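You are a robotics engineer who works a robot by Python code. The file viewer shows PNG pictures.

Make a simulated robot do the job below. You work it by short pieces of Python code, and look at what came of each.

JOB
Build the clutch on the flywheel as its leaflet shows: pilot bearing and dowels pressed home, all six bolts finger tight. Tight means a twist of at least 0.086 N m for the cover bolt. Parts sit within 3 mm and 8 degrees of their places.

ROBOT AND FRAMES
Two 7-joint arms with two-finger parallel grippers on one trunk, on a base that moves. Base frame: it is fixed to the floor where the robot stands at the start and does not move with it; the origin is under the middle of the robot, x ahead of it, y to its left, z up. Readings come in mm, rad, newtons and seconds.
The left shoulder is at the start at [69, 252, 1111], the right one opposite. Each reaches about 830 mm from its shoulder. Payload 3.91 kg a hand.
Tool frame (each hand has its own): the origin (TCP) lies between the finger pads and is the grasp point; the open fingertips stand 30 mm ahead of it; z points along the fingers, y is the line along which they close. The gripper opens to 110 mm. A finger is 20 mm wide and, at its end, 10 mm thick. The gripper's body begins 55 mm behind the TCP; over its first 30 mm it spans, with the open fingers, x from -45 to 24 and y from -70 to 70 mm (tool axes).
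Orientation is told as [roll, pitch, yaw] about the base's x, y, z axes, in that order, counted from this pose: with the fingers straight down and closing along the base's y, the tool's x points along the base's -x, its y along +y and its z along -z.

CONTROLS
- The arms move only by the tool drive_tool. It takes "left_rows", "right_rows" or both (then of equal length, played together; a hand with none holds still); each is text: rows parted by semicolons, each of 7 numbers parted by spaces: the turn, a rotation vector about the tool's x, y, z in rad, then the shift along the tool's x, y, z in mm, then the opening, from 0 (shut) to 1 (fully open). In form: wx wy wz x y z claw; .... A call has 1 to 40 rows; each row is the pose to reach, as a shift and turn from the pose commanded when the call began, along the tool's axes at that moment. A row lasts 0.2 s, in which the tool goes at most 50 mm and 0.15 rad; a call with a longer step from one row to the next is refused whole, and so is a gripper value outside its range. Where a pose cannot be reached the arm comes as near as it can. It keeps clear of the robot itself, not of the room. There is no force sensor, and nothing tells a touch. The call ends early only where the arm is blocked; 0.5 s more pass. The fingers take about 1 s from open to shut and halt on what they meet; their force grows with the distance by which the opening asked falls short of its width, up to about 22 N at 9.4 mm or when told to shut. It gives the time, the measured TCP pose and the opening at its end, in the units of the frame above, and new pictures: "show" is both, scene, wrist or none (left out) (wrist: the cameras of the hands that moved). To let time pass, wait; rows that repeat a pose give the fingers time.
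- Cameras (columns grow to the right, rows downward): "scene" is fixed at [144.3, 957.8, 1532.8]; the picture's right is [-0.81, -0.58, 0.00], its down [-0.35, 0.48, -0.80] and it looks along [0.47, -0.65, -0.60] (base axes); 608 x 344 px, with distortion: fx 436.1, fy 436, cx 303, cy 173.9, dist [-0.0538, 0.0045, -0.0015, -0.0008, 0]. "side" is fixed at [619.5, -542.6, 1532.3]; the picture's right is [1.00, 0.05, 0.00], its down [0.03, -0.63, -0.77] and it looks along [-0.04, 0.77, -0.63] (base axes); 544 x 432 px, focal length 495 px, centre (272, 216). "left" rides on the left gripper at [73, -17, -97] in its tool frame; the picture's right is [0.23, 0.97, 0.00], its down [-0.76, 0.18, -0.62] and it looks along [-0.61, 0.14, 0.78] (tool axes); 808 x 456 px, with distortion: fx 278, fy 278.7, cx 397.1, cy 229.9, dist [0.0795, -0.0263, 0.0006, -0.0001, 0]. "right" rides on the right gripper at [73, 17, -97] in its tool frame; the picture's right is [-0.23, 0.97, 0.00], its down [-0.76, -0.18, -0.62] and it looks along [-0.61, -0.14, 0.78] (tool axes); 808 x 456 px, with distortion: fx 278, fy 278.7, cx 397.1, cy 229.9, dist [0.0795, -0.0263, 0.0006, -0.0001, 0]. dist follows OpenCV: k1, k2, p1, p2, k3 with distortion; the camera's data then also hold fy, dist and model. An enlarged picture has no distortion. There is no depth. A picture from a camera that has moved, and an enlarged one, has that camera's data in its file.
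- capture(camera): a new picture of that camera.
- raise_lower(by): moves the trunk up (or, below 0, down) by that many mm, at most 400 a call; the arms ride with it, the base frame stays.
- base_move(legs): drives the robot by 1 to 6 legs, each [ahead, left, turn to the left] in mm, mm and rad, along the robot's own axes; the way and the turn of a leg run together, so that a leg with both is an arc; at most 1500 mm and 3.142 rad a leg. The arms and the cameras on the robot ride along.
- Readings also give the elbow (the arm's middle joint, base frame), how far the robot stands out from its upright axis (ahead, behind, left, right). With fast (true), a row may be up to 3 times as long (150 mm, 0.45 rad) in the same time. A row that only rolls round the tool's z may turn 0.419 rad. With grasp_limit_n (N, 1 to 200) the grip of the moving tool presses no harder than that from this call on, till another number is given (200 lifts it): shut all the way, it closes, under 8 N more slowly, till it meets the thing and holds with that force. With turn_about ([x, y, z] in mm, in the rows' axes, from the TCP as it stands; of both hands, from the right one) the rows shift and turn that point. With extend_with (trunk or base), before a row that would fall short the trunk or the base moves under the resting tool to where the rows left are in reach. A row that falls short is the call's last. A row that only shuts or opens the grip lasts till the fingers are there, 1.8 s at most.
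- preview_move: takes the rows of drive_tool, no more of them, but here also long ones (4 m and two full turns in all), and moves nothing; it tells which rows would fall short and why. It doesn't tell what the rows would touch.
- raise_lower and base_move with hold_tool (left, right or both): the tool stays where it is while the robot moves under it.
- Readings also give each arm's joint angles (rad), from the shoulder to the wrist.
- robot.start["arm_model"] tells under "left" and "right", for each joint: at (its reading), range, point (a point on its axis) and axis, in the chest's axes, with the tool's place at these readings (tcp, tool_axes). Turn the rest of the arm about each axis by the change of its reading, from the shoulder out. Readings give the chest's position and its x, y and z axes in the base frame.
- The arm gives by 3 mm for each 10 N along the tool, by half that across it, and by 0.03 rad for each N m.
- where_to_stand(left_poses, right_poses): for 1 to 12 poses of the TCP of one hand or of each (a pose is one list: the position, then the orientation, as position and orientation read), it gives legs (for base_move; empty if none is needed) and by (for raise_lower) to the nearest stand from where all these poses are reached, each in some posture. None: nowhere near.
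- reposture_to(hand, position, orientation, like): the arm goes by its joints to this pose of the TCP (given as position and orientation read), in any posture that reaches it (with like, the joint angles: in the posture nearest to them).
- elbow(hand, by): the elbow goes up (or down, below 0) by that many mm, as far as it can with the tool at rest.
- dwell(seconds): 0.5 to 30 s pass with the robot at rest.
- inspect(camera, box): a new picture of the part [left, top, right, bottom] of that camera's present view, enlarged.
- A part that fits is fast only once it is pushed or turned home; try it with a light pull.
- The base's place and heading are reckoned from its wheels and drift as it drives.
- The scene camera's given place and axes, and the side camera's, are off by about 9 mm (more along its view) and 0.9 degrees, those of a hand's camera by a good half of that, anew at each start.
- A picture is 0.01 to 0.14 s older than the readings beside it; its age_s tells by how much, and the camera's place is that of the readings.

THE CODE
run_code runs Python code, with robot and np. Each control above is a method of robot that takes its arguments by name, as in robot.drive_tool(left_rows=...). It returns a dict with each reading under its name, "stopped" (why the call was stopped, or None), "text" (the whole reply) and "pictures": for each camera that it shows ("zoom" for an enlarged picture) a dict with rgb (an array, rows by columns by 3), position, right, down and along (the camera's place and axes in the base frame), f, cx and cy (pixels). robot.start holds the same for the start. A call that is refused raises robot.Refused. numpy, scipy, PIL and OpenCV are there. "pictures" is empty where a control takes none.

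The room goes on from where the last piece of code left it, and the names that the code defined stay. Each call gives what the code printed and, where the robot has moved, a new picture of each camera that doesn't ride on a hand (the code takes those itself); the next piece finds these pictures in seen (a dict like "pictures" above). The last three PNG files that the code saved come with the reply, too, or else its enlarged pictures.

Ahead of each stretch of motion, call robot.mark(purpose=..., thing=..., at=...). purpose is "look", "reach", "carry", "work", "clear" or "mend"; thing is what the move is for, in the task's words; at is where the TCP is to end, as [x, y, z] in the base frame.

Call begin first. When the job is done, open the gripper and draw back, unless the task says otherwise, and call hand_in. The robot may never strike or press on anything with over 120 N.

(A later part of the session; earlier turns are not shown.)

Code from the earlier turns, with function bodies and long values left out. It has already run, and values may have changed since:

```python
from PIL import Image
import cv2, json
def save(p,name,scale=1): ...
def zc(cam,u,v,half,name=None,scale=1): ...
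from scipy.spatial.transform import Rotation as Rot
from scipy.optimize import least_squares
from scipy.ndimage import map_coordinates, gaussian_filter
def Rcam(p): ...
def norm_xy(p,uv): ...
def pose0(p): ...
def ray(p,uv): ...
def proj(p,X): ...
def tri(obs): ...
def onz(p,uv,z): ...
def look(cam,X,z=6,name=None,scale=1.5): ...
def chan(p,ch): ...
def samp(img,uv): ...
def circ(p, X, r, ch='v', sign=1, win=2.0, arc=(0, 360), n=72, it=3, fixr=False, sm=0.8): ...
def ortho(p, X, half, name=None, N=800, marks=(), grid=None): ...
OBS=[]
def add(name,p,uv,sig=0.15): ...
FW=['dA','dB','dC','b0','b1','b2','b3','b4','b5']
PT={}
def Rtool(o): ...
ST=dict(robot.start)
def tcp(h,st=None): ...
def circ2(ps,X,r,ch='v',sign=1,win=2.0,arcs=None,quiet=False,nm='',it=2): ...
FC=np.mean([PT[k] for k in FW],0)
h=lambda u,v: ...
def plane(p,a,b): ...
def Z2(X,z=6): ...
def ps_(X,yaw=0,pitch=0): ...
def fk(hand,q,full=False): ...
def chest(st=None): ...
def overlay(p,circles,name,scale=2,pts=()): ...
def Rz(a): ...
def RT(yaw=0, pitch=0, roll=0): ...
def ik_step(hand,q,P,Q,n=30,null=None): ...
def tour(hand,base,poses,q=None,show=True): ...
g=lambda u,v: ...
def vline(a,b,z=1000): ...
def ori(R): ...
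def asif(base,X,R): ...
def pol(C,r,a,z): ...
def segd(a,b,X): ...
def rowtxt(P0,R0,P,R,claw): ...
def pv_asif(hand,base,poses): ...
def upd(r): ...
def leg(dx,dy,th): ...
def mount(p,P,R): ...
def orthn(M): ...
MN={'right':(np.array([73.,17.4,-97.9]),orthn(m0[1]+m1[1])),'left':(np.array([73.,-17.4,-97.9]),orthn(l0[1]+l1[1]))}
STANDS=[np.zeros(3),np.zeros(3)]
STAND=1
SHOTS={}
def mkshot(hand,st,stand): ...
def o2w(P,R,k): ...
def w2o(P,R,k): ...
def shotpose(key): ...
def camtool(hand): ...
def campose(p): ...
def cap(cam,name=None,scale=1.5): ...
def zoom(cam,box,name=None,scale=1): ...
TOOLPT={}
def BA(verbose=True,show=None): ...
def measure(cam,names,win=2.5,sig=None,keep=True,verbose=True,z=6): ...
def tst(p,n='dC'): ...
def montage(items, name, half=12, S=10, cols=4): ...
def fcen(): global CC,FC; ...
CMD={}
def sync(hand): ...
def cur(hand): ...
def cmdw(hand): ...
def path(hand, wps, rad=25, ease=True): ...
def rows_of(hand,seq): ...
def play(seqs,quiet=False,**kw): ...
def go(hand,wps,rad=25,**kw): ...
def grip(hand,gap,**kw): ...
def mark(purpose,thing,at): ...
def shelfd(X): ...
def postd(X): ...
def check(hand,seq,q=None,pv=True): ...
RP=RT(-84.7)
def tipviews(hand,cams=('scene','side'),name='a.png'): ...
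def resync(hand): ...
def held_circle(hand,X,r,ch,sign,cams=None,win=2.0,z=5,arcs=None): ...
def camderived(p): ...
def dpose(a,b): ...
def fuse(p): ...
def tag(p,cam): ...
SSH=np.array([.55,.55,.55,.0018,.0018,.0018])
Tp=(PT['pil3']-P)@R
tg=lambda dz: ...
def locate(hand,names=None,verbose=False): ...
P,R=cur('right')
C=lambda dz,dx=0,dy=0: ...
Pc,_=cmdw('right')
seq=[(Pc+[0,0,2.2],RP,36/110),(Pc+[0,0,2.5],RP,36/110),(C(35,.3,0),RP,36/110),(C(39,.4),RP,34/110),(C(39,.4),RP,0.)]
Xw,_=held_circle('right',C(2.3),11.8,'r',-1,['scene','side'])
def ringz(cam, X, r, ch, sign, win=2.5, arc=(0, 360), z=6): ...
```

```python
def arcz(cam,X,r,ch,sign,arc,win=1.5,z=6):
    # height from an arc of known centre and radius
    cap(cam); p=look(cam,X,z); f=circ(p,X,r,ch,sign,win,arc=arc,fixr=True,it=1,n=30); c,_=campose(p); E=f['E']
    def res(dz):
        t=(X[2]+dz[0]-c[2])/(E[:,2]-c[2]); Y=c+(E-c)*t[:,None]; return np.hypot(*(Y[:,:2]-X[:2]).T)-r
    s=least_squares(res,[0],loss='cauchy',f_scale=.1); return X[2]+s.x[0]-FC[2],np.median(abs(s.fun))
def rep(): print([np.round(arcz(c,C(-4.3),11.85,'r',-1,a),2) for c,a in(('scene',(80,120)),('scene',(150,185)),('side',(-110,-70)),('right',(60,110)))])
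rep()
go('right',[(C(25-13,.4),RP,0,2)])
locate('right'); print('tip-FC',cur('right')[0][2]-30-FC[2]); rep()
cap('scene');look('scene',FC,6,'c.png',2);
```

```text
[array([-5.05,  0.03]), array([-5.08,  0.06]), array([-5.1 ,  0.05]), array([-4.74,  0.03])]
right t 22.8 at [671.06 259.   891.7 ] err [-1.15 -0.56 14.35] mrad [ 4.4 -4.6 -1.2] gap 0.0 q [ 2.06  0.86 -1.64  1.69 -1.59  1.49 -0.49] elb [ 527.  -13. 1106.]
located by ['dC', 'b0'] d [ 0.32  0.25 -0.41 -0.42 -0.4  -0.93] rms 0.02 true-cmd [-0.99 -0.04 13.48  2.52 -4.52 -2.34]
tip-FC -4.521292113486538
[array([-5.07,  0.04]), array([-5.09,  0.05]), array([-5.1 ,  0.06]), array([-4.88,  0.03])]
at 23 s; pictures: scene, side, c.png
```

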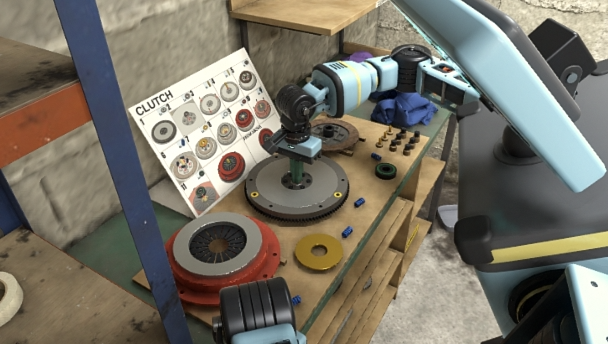

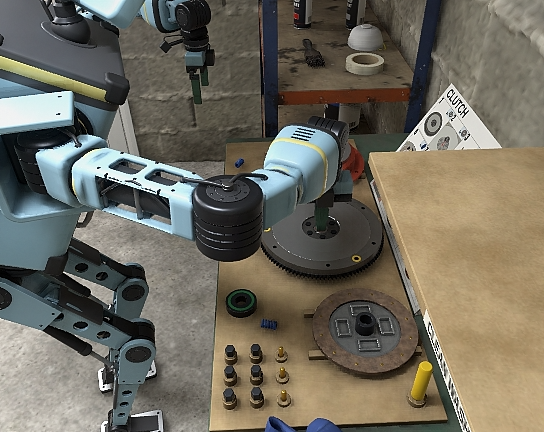

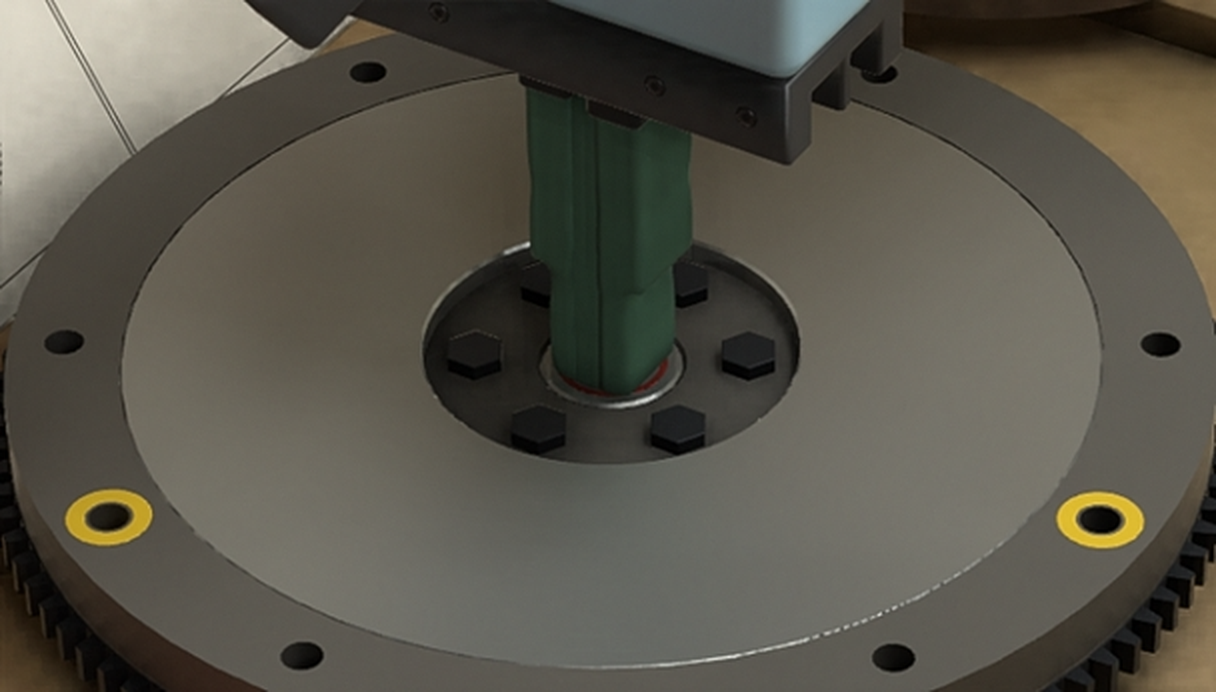

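```python
def resync(hand,g=0.35):
    P,R=w2o(*cur(hand),STANDS[STAND]); w=Rot.from_matrix(R@CMD[hand][1].T).as_rotvec()
    CMD[hand]=(P,Rot.from_rotvec(g*w).as_matrix()@CMD[hand][1])
CMD['right']=(CMD['right'][0]+[-.4,0,.3],Rot.from_rotvec([-.0015,-.0025,0]).as_matrix()@CMD['right'][1])
X=PT['D1']; print(X)
seq=path('right',[(C(45),RP,0,15),(C(80),RP,10,35),(X+[0,0,75],RP,20),(X+[0,0,21],RP,20,18)],rad=30)
check('right',seq); mark('reach','dowel',X+[0,0,21]); play({'right':seq})
cap('right','a.png');p=look('right',X,3.5,'b.png');cap('side');p=look('side',X,6,'c.png',2)
cap('scene'); print(ringz('scene',C(-5),11.8,'r',-1)-FC[2])
```

```text
[598.69 -45.66 857.83]
rows 15 axis-to-shelf 102 post 477 joint margin 0.40 err 0 q [ 2.08  1.67 -1.7   1.91 -1.61  1.45 -1.08] elbow [ 328. -189. 1108.] every row is in reach
right t 26.3 at [598.85 -48.53 878.9 ] err [ 0.14 -2.87  0.07] mrad [-2.1  0.8 -0.2] gap 19.5 q [ 1.97  1.68 -1.6   1.92 -1.61  1.44 -1.08] elb [ 324. -187. 1108.]
scene z-FC -4.80 side miss 0.01 r 12.05 mad 0.10
-4.795482712333637
at 26 s; pictures: scene, side, a.png, b.png, c.png
```

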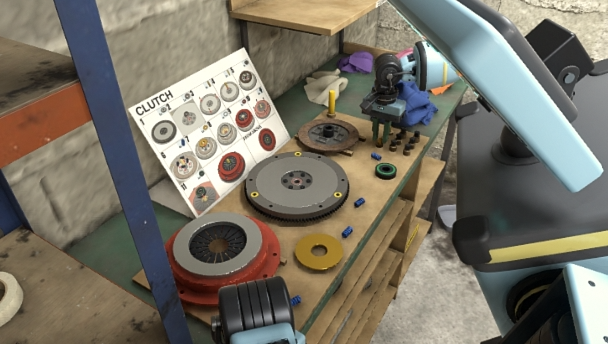

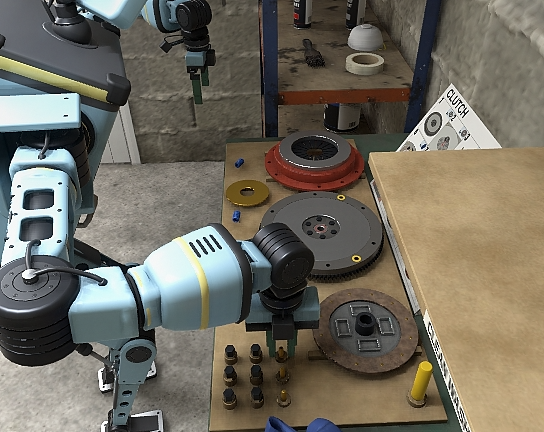

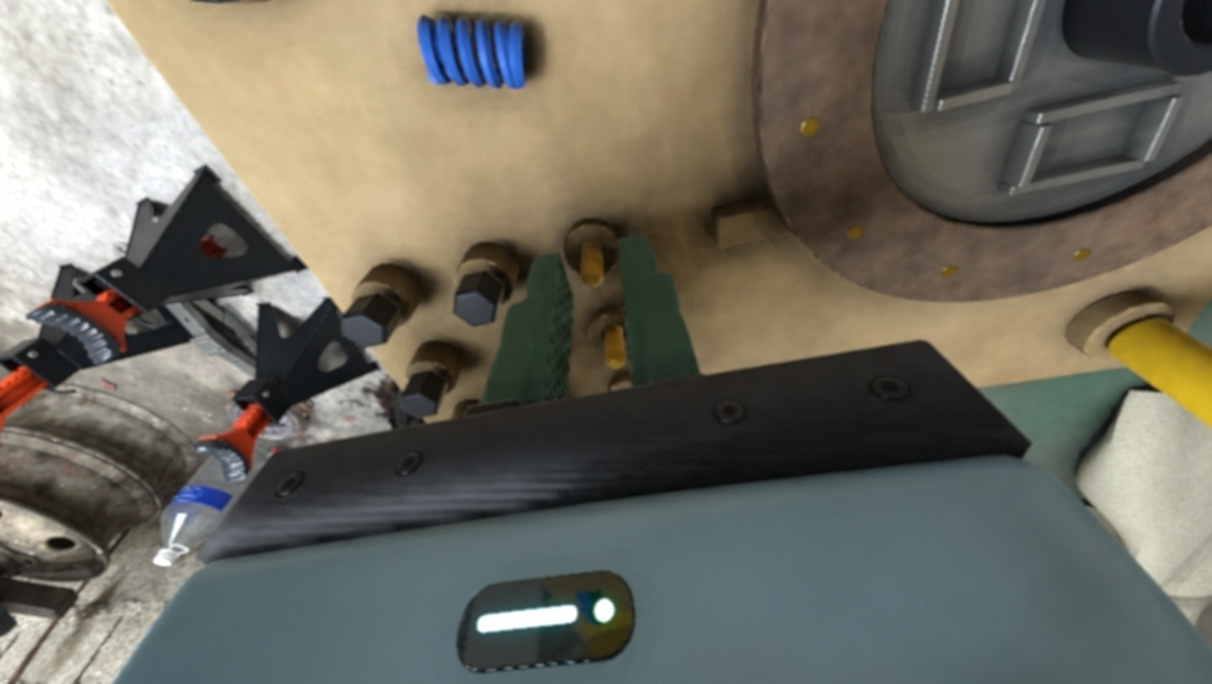

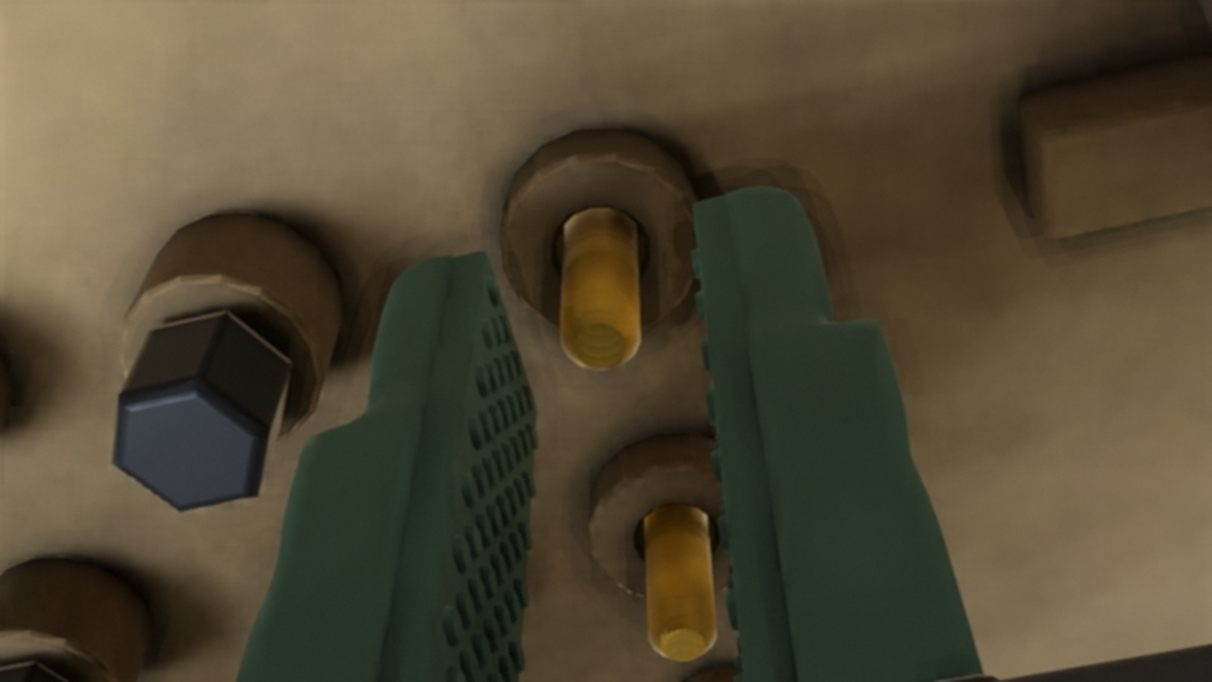

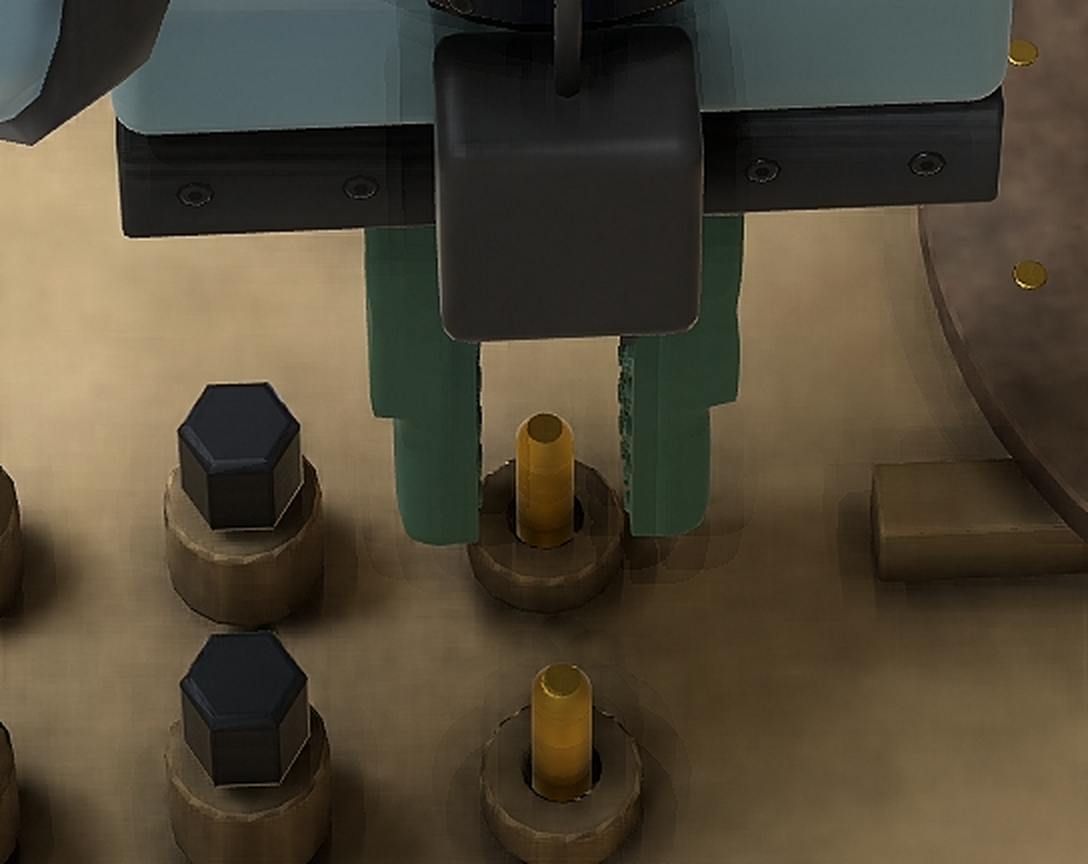

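```python
X=PT['D1'].copy(); P,R=cur('right')
p1=look('right',X,6); p2=look('side',X,6)
f2=circ(p2,X,2.2,'v',1,1.2); print('side',f2['X']-X,f2['r'],f2['mad'])
f1=circ(p1,X,2.2,'r',1,1.2); print('right',f1['X']-X,f1['r'],f1['mad'])
print('tool',(X-P)@R,(f1['X']-P)@R,dpose(cur('right'),cmdw('right')))
overlay(p1,[(*f1['X'],f1['r']),(*f1['X'][:2],X[2]-3,4),(*f1['X'][:2],X[2]-18,4)],'a.png',1.5)
TV=tipviews('right',('scene','side'),'b.png')
```

```text
side [-0.02  1.19  0.  ] 2.465708478530794 0.03642692643917078
right [-0.59 -0.77  0.  ] 2.4215058602110577 0.031272229078672886
tool [ 2.57 -0.01 20.44] [ 1.85 -0.67 20.44] [ 0.27 -2.51 -0.55 -1.88  0.75 -0.35]
at 26 s; pictures: a.png, b.png
```

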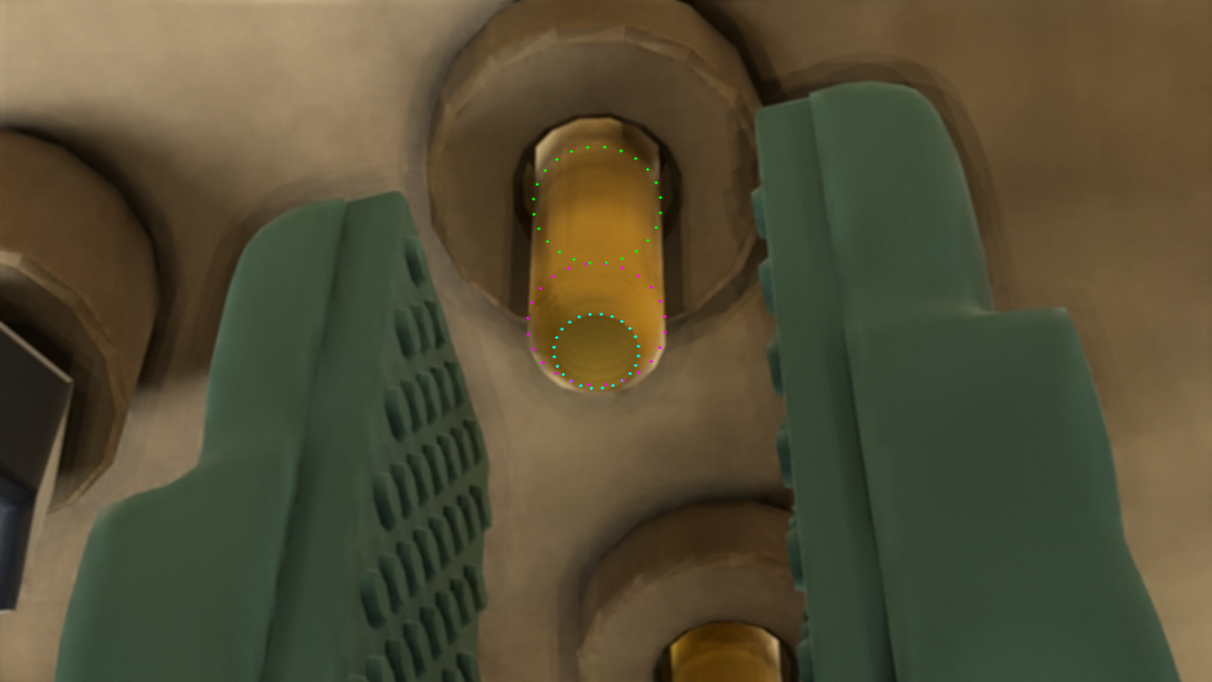

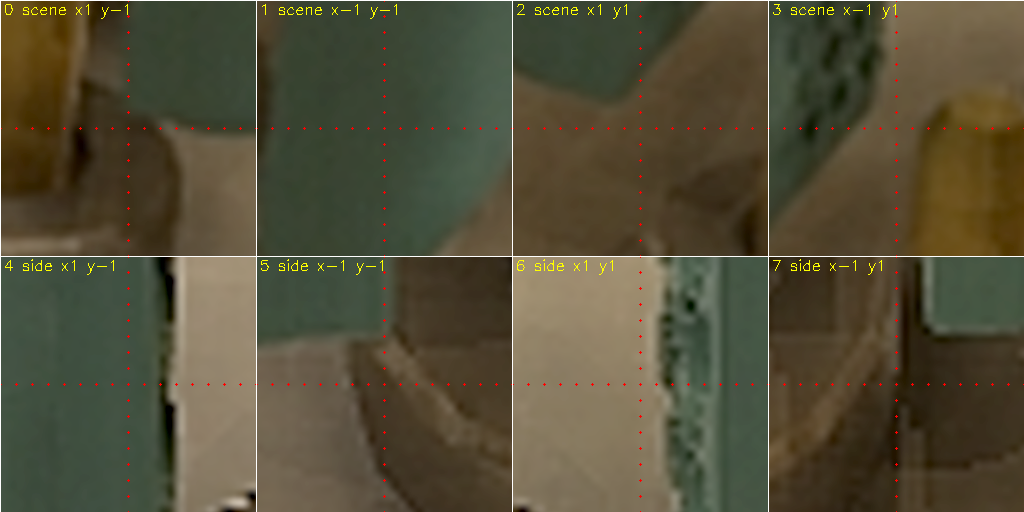

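```python
k=mkshot('right',ST,STAND); g_=ST['right_finger_gap']/2+0.65
for i,du,dv in [(0,0,-2.2),(2,-2.8,-3),(3,-2.7,-3),(5,1.8,-6),(7,4,-6.3)]:
    lab,p,uv,t=TV[i]; n='T5_%d%d'%(t[0]>0,t[1]>0); add(n,p,uv+[du,dv],.3); TOOLPT[n]=(k,np.array([t[0],np.sign(t[1])*g_,30]),.25)
add('D1t',p1,f1['uv'],.1);add('D1t',p2,f2['uv'],.12)
X2=PT['D2']; q1=look('right',X2,6);q2=look('side',X2,6)
g1=circ(q1,X2+[-.6,-.8,0],2.4,'v',-1,1.2);g2=circ(q2,X2+[0,1,0],2.4,'v',1,1.0)
print(g1['X']-X2,g1['r'],g1['mad'],g2['X']-X2,g2['r'],g2['mad'])
OBS[:]=[o for o in OBS if not (o[0][0] in 'BD' and len(o[0])==2 and False)]
BA(show=['D1t','D1','D2','B1']); fcen()
P,R=cur('right'); print('tool',(PT['D1t']-P)@R,dpose(cur('right'),cmdw('right')))
```

```text
[-0.66 -0.79  0.  ] 2.4978835699938937 0.03403986183245955 [0.15 1.29 0.  ] 2.481939738273657 0.08343785701267481
scene [ 6.88 -6.1   5.22] [-0.3  -0.75  0.06] rms 0.11
side [-1.97 -3.5  -6.7 ] [ 0.6  -0.26  0.71] rms 0.20
left [ 2.66 -3.86 -7.86] [-0.3  -0.    0.32] 
right [-0.47  5.41 -4.81] [-0.3   0.04  0.35] 
stands [array([ 0.63, -0.58,  5.33])]
('left', 0.0) [ 0.03  0.12 -0.51 -0.65 -0.65 -0.49] rms 0.22
('right', 0.0) [ 0.01 -0.06 -0.16  0.57  0.19  0.09] rms 0.16
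('right', 8.8) [-0.15  0.21 -0.03  0.52 -0.67 -0.85] rms 0.04
('right', 12.7) [ 0.21  0.49 -0.29  0.47  0.04 -0.6 ] rms 0.04
('right', 14.7) [ 0.12 -0.58 -0.39 -0.19 -0.18 -0.03] rms 0.02
('right', 17.4) [-0.5  -0.44  0.24 -0.26  0.44  0.15] rms 0.01
('right', 26.3) [ 0.32  0.33  1.07  0.07 -0.2   0.13] rms 0.01
B1 [515.55 -53.92 861.67] sd [0.54 0.52 0.37] err [0.71 0.18 0.55]
D1 [598.88 -45.77 857.4 ] sd [0.58 0.57 0.44] err [0.51 0.3  0.36]
D1t [598.92 -45.77 859.01] sd [0.54 0.57 0.39] err [0.01 0.01]
D2 [602.56 -85.62 857.37] sd [0.6  0.58 0.44] err [0.06 0.39 0.33]
tool [ 1.92 -0.68 20.33] [ 0.59 -2.19  0.51 -1.81  0.55 -0.22]
at 26 s; pictures: 347_zoom.png, 348_zoom.png
```

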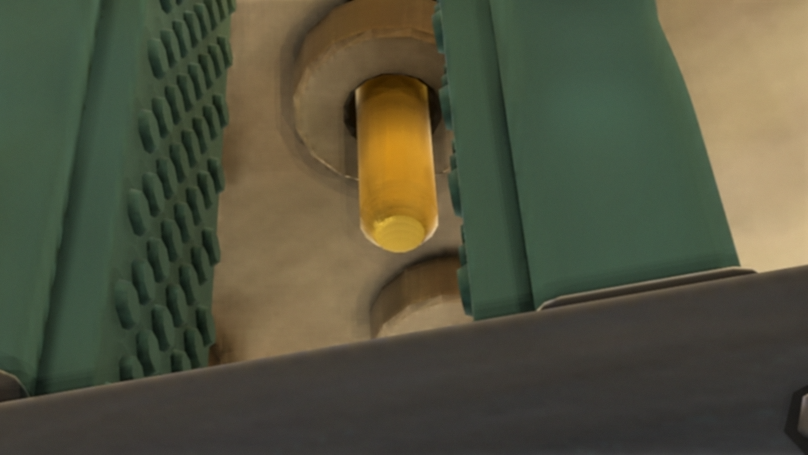

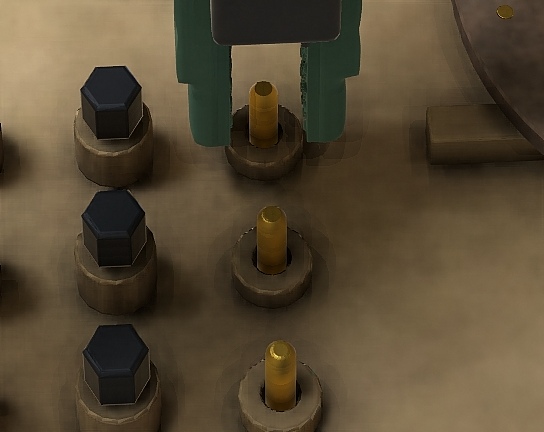

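```python
grip('right',0)
P,R=cur('right'); cap('right'); p=look('right',PT['D1t'],6,'a.png')
Tt=np.array([1.9,0,20.3]); LD=28
tgt=PT['dA']+[0,0,6+LD]-RP@Tt
Pc,_=cmdw('right')
seq=path('right',[(Pc+[0,0,22],RP,0,12),(Pc+[0,0,70],RP,0,35),(tgt+[0,0,30],RP,0),(tgt,RP,0,14)],rad=25)
check('right',seq); mark('carry','dowel',tgt-[0,0,18]); play({'right':seq})
locate('right',verbose=True)
for c,n,s in(('right','a.png',1.5),('side','b.png',2),('scene','c.png',2)): cap(c); look(c,PT['dA']+[0,0,12],6 if c!='right' else 4,n,s)
```

```text
right t 26.8 at [599.26 -48.27 878.9 ] err [ 0.04 -2.87  0.07] mrad [-2.1  0.8 -0.2] gap 6.6 q [ 1.97  1.68 -1.6   1.92 -1.61  1.44 -1.08] elb [ 324. -187. 1108.]
rows 16 axis-to-shelf 93 post 395 joint margin 0.35 err 0 q [ 2.04  0.51 -1.52  1.27 -1.61  1.6  -0.56] elbow [ 557.  102. 1102.] every row is in reach
right t 30.4 at [720.57 363.38 918.  ] err [-0.21  0.4  -1.28] mrad [-2.1  0.8  0.6] gap 6.6 q [ 2.08  0.51 -1.59  1.27 -1.56  1.55 -0.56] elb [ 554.  105. 1117.]
  right dA d [0.62 0.96] r 8.73 mad 0.01 good 0.68 REJ
  right dB d [-0.01 -0.76] r 8.11 mad 0.31 good 0.40 REJ
  right dC d [0.04 2.16] r 8.81 mad 0.19 good 0.50 REJ
  right b0 d [1.38 1.16] r 4.12 mad 0.02 good 1.00 
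  right b1 d [0.81 0.85] r 4.16 mad 0.02 good 1.00 
  right b2 d [0.48 1.07] r 4.17 mad 0.02 good 1.00 
  right b3 d [-1.12 -0.77] r 4.21 mad 0.33 good 0.44 REJ
  right b4 d [0.25 1.06] r 4.84 mad 0.27 good 0.50 REJ
  right b5 d [-1.16 -0.03] r 3.02 mad 0.20 good 0.53 REJ
located by ['b0', 'b1', 'b2'] d [-0.53 -0.62  0.57 -0.61  0.8  -0.56] rms 0.01 true-cmd [-1.29 -0.17 -0.89 -3.43  1.18 -0.08]
at 30 s; pictures: scene, side, a.png, b.png, c.png
```

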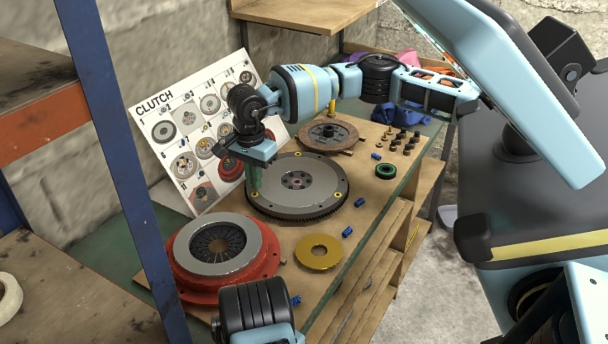

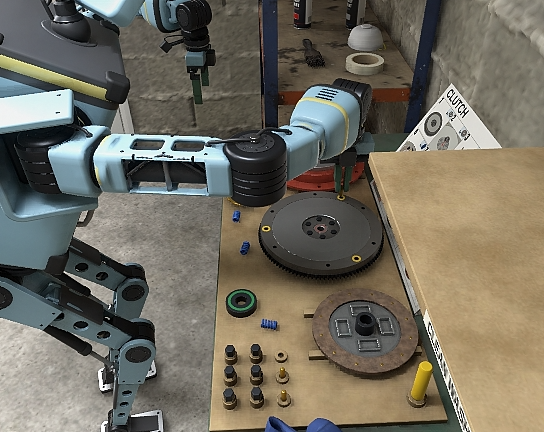

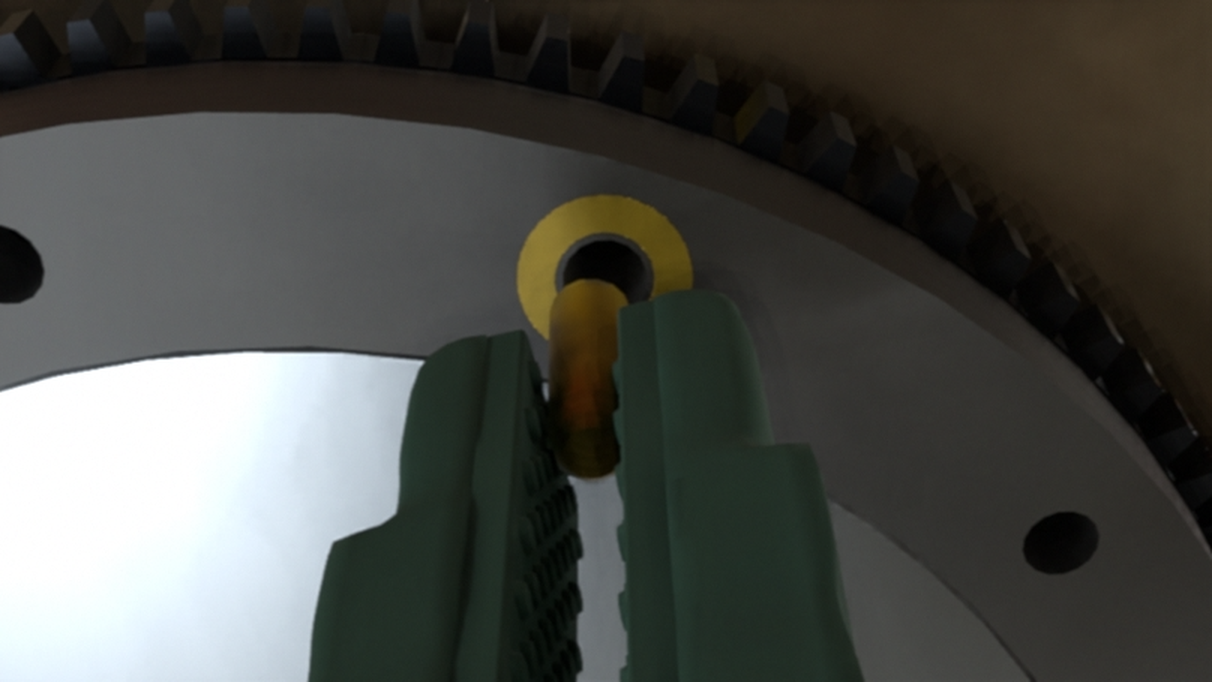

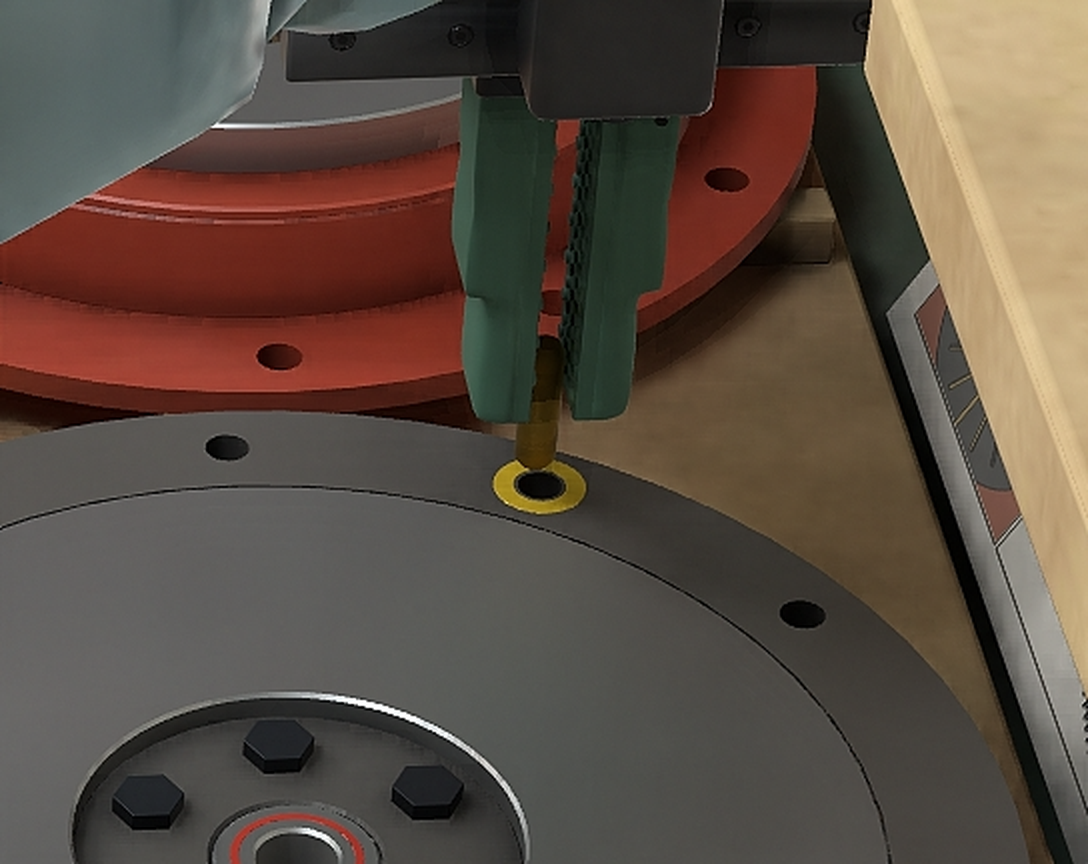

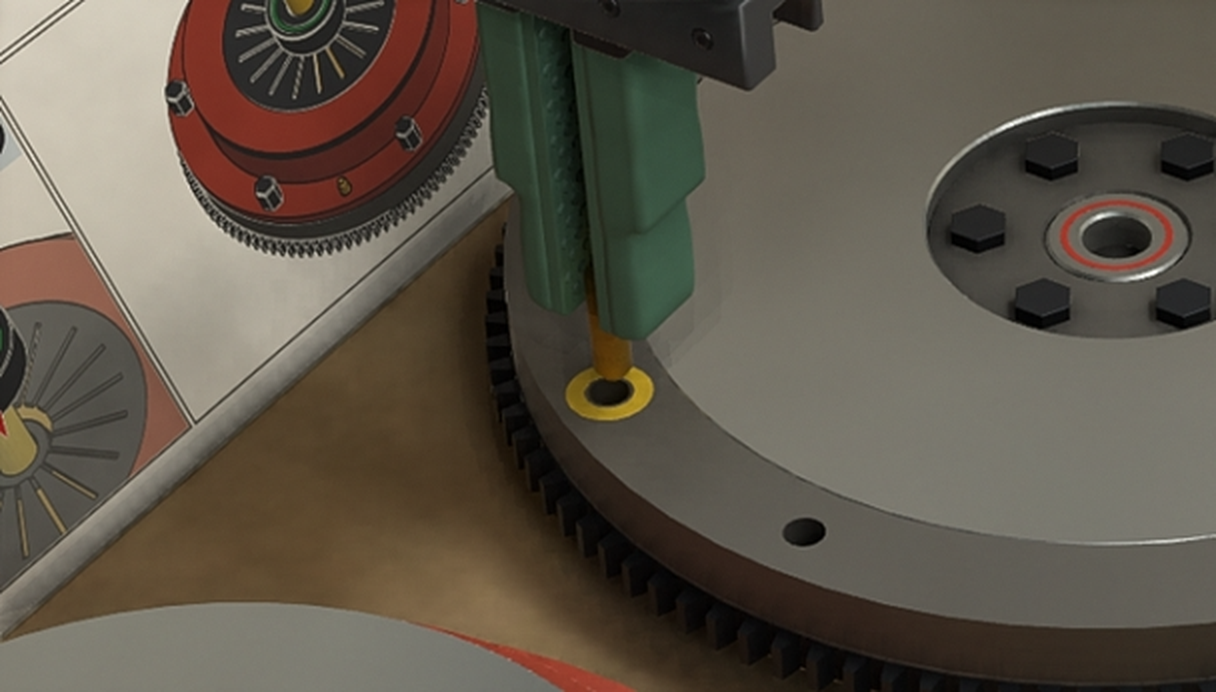

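```python
from scipy.spatial import ConvexHull
def body_pts(x,prof,n=48):
    # x: reference point (3) + tilt (2, rad about x and y); prof: (dz,r)
    t=np.linspace(0,2*np.pi,n,endpoint=False); L=np.concatenate([np.c_[r*np.cos(t),r*np.sin(t),np.full(n,z)] for z,r in prof])
    return x[:3]+L@Rot.from_rotvec([x[3],x[4],0]).as_matrix().T
def silfit(ps,X,prof,inside,tilt=(0,0),win=1.5,prior=(3,3,1.5,.03,.03),name=None,its=4,step=0.7):
    x=np.r_[X,tilt].astype(float); x0=x.copy()
    imgs=[gaussian_filter(p['rgb'].astype(float),(.7,.7,0)) for p in ps]
    for it in range(its):
        w=win if it<2 else min(win,0.7); M=[]
        for p,im in zip(ps,imgs):
            k=p['f']/((x[:3]-campose(p)[0])@campose(p)[1])[2]
            uv=proj(p,body_pts(x,prof)); hv=ConvexHull(uv).vertices; acc=0; m=[]
            for a,b in zip(hv,np.roll(hv,-1)):
                d=uv[b]-uv[a];l=np.linalg.norm(d);nrm=np.array([d[1],-d[0]])/l
                while acc<l:
                    s=acc/l; acc+=step*k; q=uv[a]+d*s; ss=np.linspace(-w,w,31)*k
                    pts=q+np.outer(ss,nrm); V=np.array([samp(im[...,c],pts) for c in range(3)]).T
                    if np.isnan(V).any(): continue
                    g=np.linalg.norm(np.gradient(np.sqrt(V+5),axis=0),axis=1); i=np.argmax(g*np.exp(-.3*(ss/k/w)**2))
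                    if i<1 or i>29: continue
                    lo=i;hi=i
                    while lo>0 and g[lo-1]>0.6*g[i]: lo-=1
                    while hi<30 and g[hi+1]>0.6*g[i]: hi+=1
                    ww=g[lo:hi+1]-.6*g[i]; e=q+nrm*(ww@ss[lo:hi+1])/ww.sum()
                    ci=np.array([samp(im[...,c],np.array([e-nrm*max(0.7*k,2),e+nrm*max(0.7*k,2)])) for c in range(3)]).T
                    if np.isnan(ci).any() or not inside(ci[0],ci[1]): continue
                    m.append((a,b,s,*nrm,*e))
                acc-=l
            M.append((np.array(m),k))
        def res(x):
            B=body_pts(x,prof); out=[(x-x0)/np.array(prior)*0.1]
            for p,(m,k) in zip(ps,M):
                if not len(m): continue
                uv=proj(p,B); a=m[:,0].astype(int);b=m[:,1].astype(int); q=uv[a]+(uv[b]-uv[a])*m[:,2:3]
                out.append(((q-m[:,5:7])*m[:,3:5]).sum(1)/k*0.5)
            return np.concatenate(out)
        s=least_squares(res,x,loss='cauchy',f_scale=0.1,x_scale=[1,1,1,.03,.03]); x=s.x
    print('silfit shift',x[:3]-x0[:3],'tilt deg',np.degrees(x[3:]),'n',[len(m) for m,k in M],'mad %.2f'%(2*np.median(abs(s.fun[5:]))))
    if name:
        T=[]
        for p,(m,k) in zip(ps,M):
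            uv=proj(p,body_pts(x,prof)); c=(uv.min(0)+uv.max(0))/2; hw=max(uv.max(0)-uv.min(0))*.75; S=200/hw
            im=cv2.warpAffine(p['rgb'],np.array([[S,0,200-S*(c[0]-.5)-.5],[0,S,200-S*(c[1]-.5)-.5]]),(400,400),flags=cv2.INTER_CUBIC); im=(255*(im/255.)**0.7).astype('u1')
            f=lambda u:((u-c)*S+199.5)*16
            cv2.polylines(im,[f(uv[ConvexHull(uv).vertices]).astype(int)],True,(0,255,255),1,cv2.LINE_AA,4)
            for e in m: cv2.circle(im,tuple(f(e[5:7]).astype(int)),20,(255,0,0),-1,cv2.LINE_AA,4)
            T.append(im)
        Image.fromarray(np.hstack(T)).save(name)
    return x
green=lambda c: c[1]>c[0]*1.12
brass=lambda ci,co: ci[0]>1.6*ci[2] and ci[0]>ci[1]*1.05 and not green(co)
def dprof(L): return [(0,2.45),(-2.6,4),(-L+2.6,4),(-L,2.45)]
def views(X,cams=('right','side','scene'),zh=4):
    out=[]
    for c in cams: cap(c); out.append(look(c,X,zh if c in MN else 6))
    return out
P,R=cur('right'); X=P+R@Tt; ps=views(X-[0,0,16])
for L in (26,27,28):
    x=silfit(ps,X,dprof(L),brass,name='a.png' if L==27 else None); tip=x[:3]+Rot.from_rotvec([x[3],x[4],0]).apply([0,0,-L]); print(L,'tip-hole',tip-PT['dA'],'tool',(x[:3]-P)@R)
```

```text
silfit shift [-0.94 -1.34 -1.95] tilt deg [ 3.5  -2.18] n [24, 51, 43] mad 0.19
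26 tip-hole [-1.27  0.01  5.22] tool [ 0.66 -1.06 22.26]
silfit shift [-1.   -0.7  -0.93] tilt deg [ 1.56 -2.29] n [24, 50, 42] mad 0.21
27 tip-hole [-1.23 -0.2   5.21] tool [ 1.3  -1.06 21.23]
silfit shift [-1.04 -0.05  0.13] tilt deg [-0.02 -2.25] n [22, 46, 42] mad 0.21
28 tip-hole [-1.25 -0.31  5.26] tool [ 1.94 -1.04 20.17]
at 30 s; pictures: a.png
```

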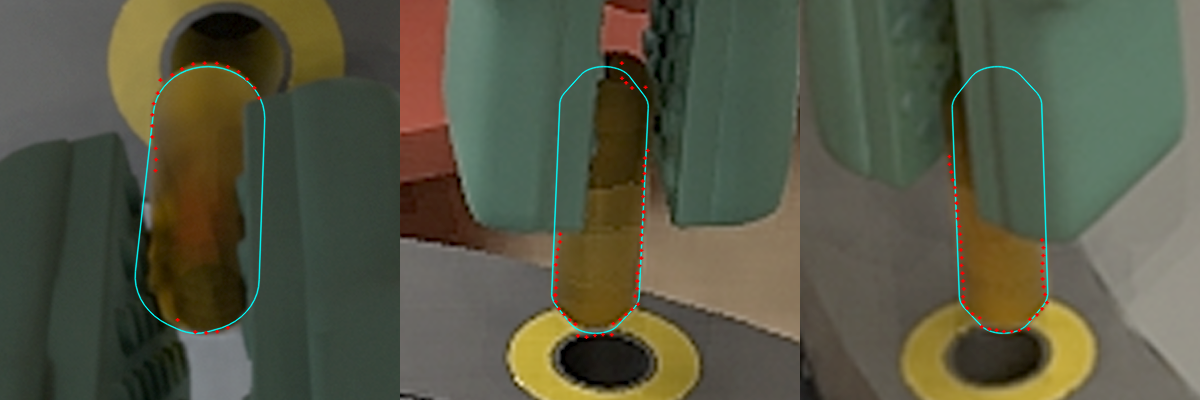

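```python
def dprof(L=28): return [(0,2.5),(-2.2,3.8),(-L+2.2,3.8),(-L,2.5)]
def dtip(x,L=28): return x[:3]+Rot.from_rotvec([x[3],x[4],0]).apply([0,0,-L])
x=silfit(ps,X,dprof(),brass,name='a.png',prior=(3,3,1.5,.02,.004)); off=dtip(x)-PT['dA']; print('tip-hole',off,'tool',(x[:3]-P)@R)
Pc,Rc=cmdw('right'); P1=Pc-[off[0],off[1],0]; z0=Pc[2]-off[2]   # commanded z at which the tip meets the face
at=lambda dz: np.array([P1[0],P1[1],z0+dz])
go('right',[(at(2),RP,0,3),(at(-9),RP,0,3)])
locate('right'); P,R=cur('right'); ps=views(PT['dA']+[0,0,8]); look('side',PT['dA']+[0,0,8],6,'b.png',2);look('right',PT['dA']+[0,0,8],5,'c.png')
print('fingertips above face',P[2]-30-FC[2])
```

```text
silfit shift [-0.43  0.01  0.24] tilt deg [ 0.08 -0.74] n [25, 49, 42] mad 0.18
tip-hole [-1.38 -0.19  5.35] tool [ 1.95 -0.43 20.06]
right t 32.0 at [722.87 363.3  906.7 ] err [0.71 0.12 1.77] mrad [-0.1  1.   0.6] gap 6.6 q [ 2.06  0.51 -1.59  1.26 -1.57  1.54 -0.57] elb [ 554.  104. 1109.]
located by ['b0', 'b1', 'b2'] d [-0.59 -0.29  0.05 -0.2   0.11 -0.21] rms 0.01 true-cmd [-1.16 -0.31  1.49 -1.27  0.83 -0.36]
fingertips above face 11.435333556799037
at 32 s; pictures: scene, side, a.png, b.png, c.png
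```

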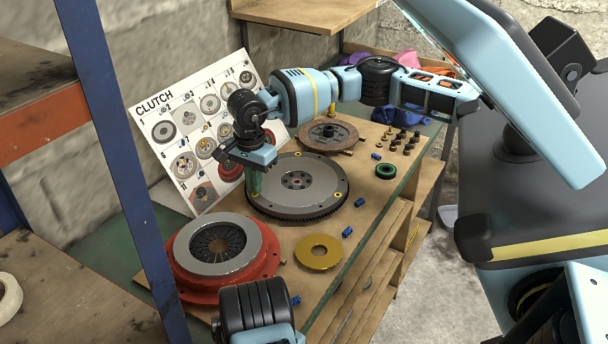

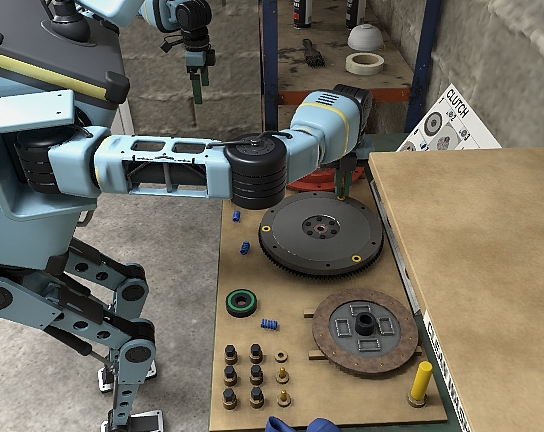

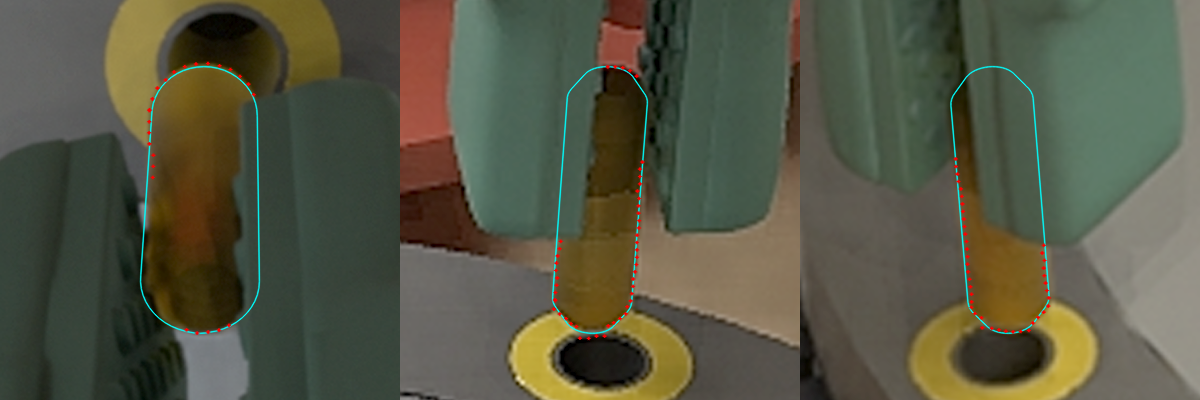

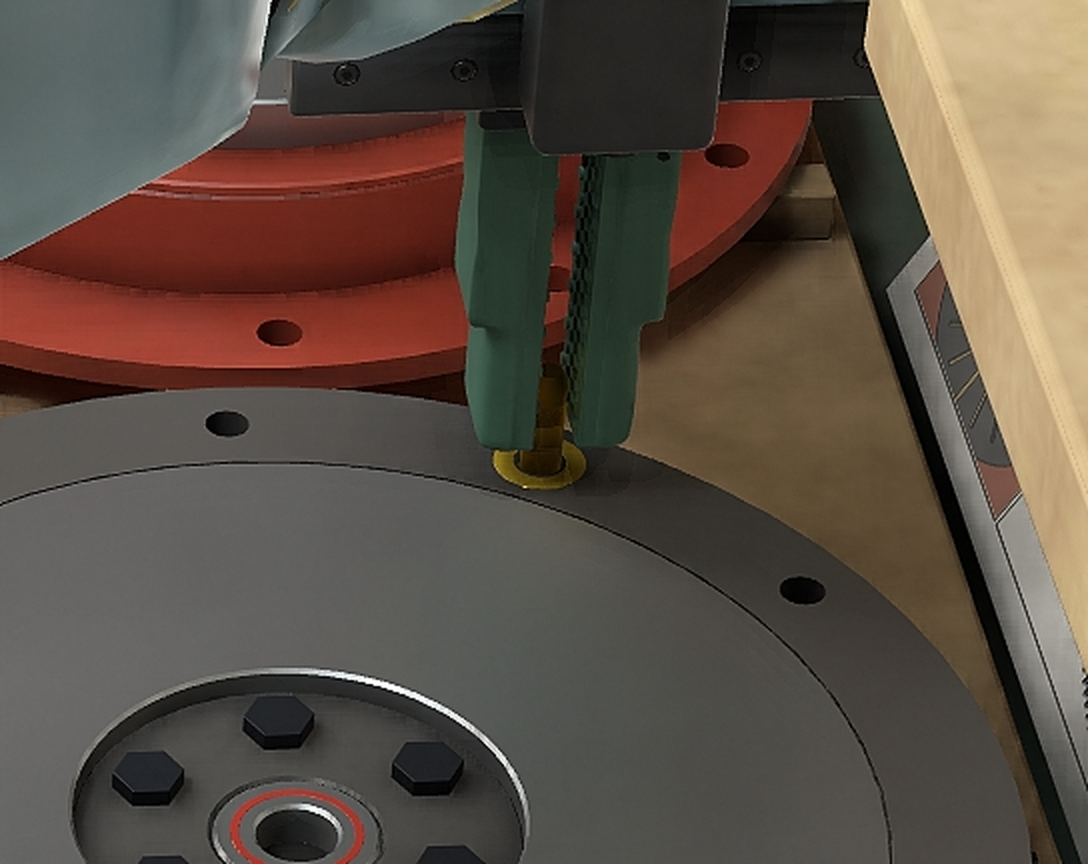

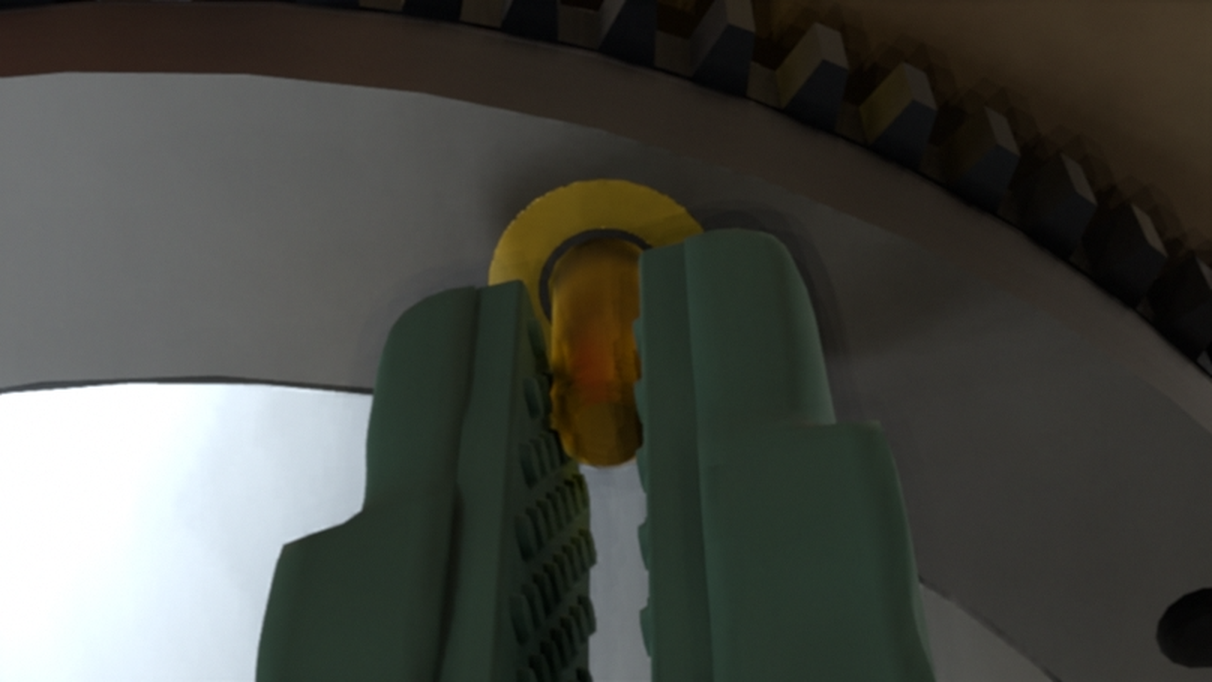

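```python
def dowel_top(hole,guess,cams=('right','side'),name=None):
    X=PT[hole]+[0,0,guess]; ps=views(X-[0,0,8],cams,zh=5)
    x=silfit(ps,X,[(0,2.5),(-2.2,3.8),(-guess+1,3.8)],brass,name=name,prior=(.1,.1,3,.01,.01),win=2.0); print(hole,'top above face %.2f'%(x[2]-FC[2])); return x[2]-FC[2]
dowel_top('dA',21.4)
mark('work','dowel',at(-9))
go('right',[(at(-15),RP,0,2)])
locate('right'); P,R=cur('right'); print('fingertips above face',P[2]-30-FC[2])
dowel_top('dA',20.4,name='a.png'); look('right',PT['dA']+[0,0,8],5,'c.png');
```

```text
silfit shift [-0.02  0.01 -1.28] tilt deg [ 0.74 -0.33] n [18, 38] mad 0.18
dA top above face 20.12
right t 32.9 at [721.38 362.09 904.4 ] err [-0.79 -1.08  5.47] mrad [0.  0.  0.6] gap 6.6 q [ 2.05  0.51 -1.6   1.25 -1.58  1.53 -0.57] elb [ 556.  106. 1107.]
located by ['b0', 'b1', 'b2'] d [ 0.16  0.58  0.03 -0.14 -0.27 -1.11] rms 0.01 true-cmd [-1.21 -0.35  5.04 -0.41  0.05 -0.12]
fingertips above face 8.991301896541245
silfit shift [-0.07 -0.   -2.11] tilt deg [ 2.15 -0.29] n [17, 34] mad 0.20
dA top above face 18.29
at 33 s; pictures: scene, side, a.png, c.png
```

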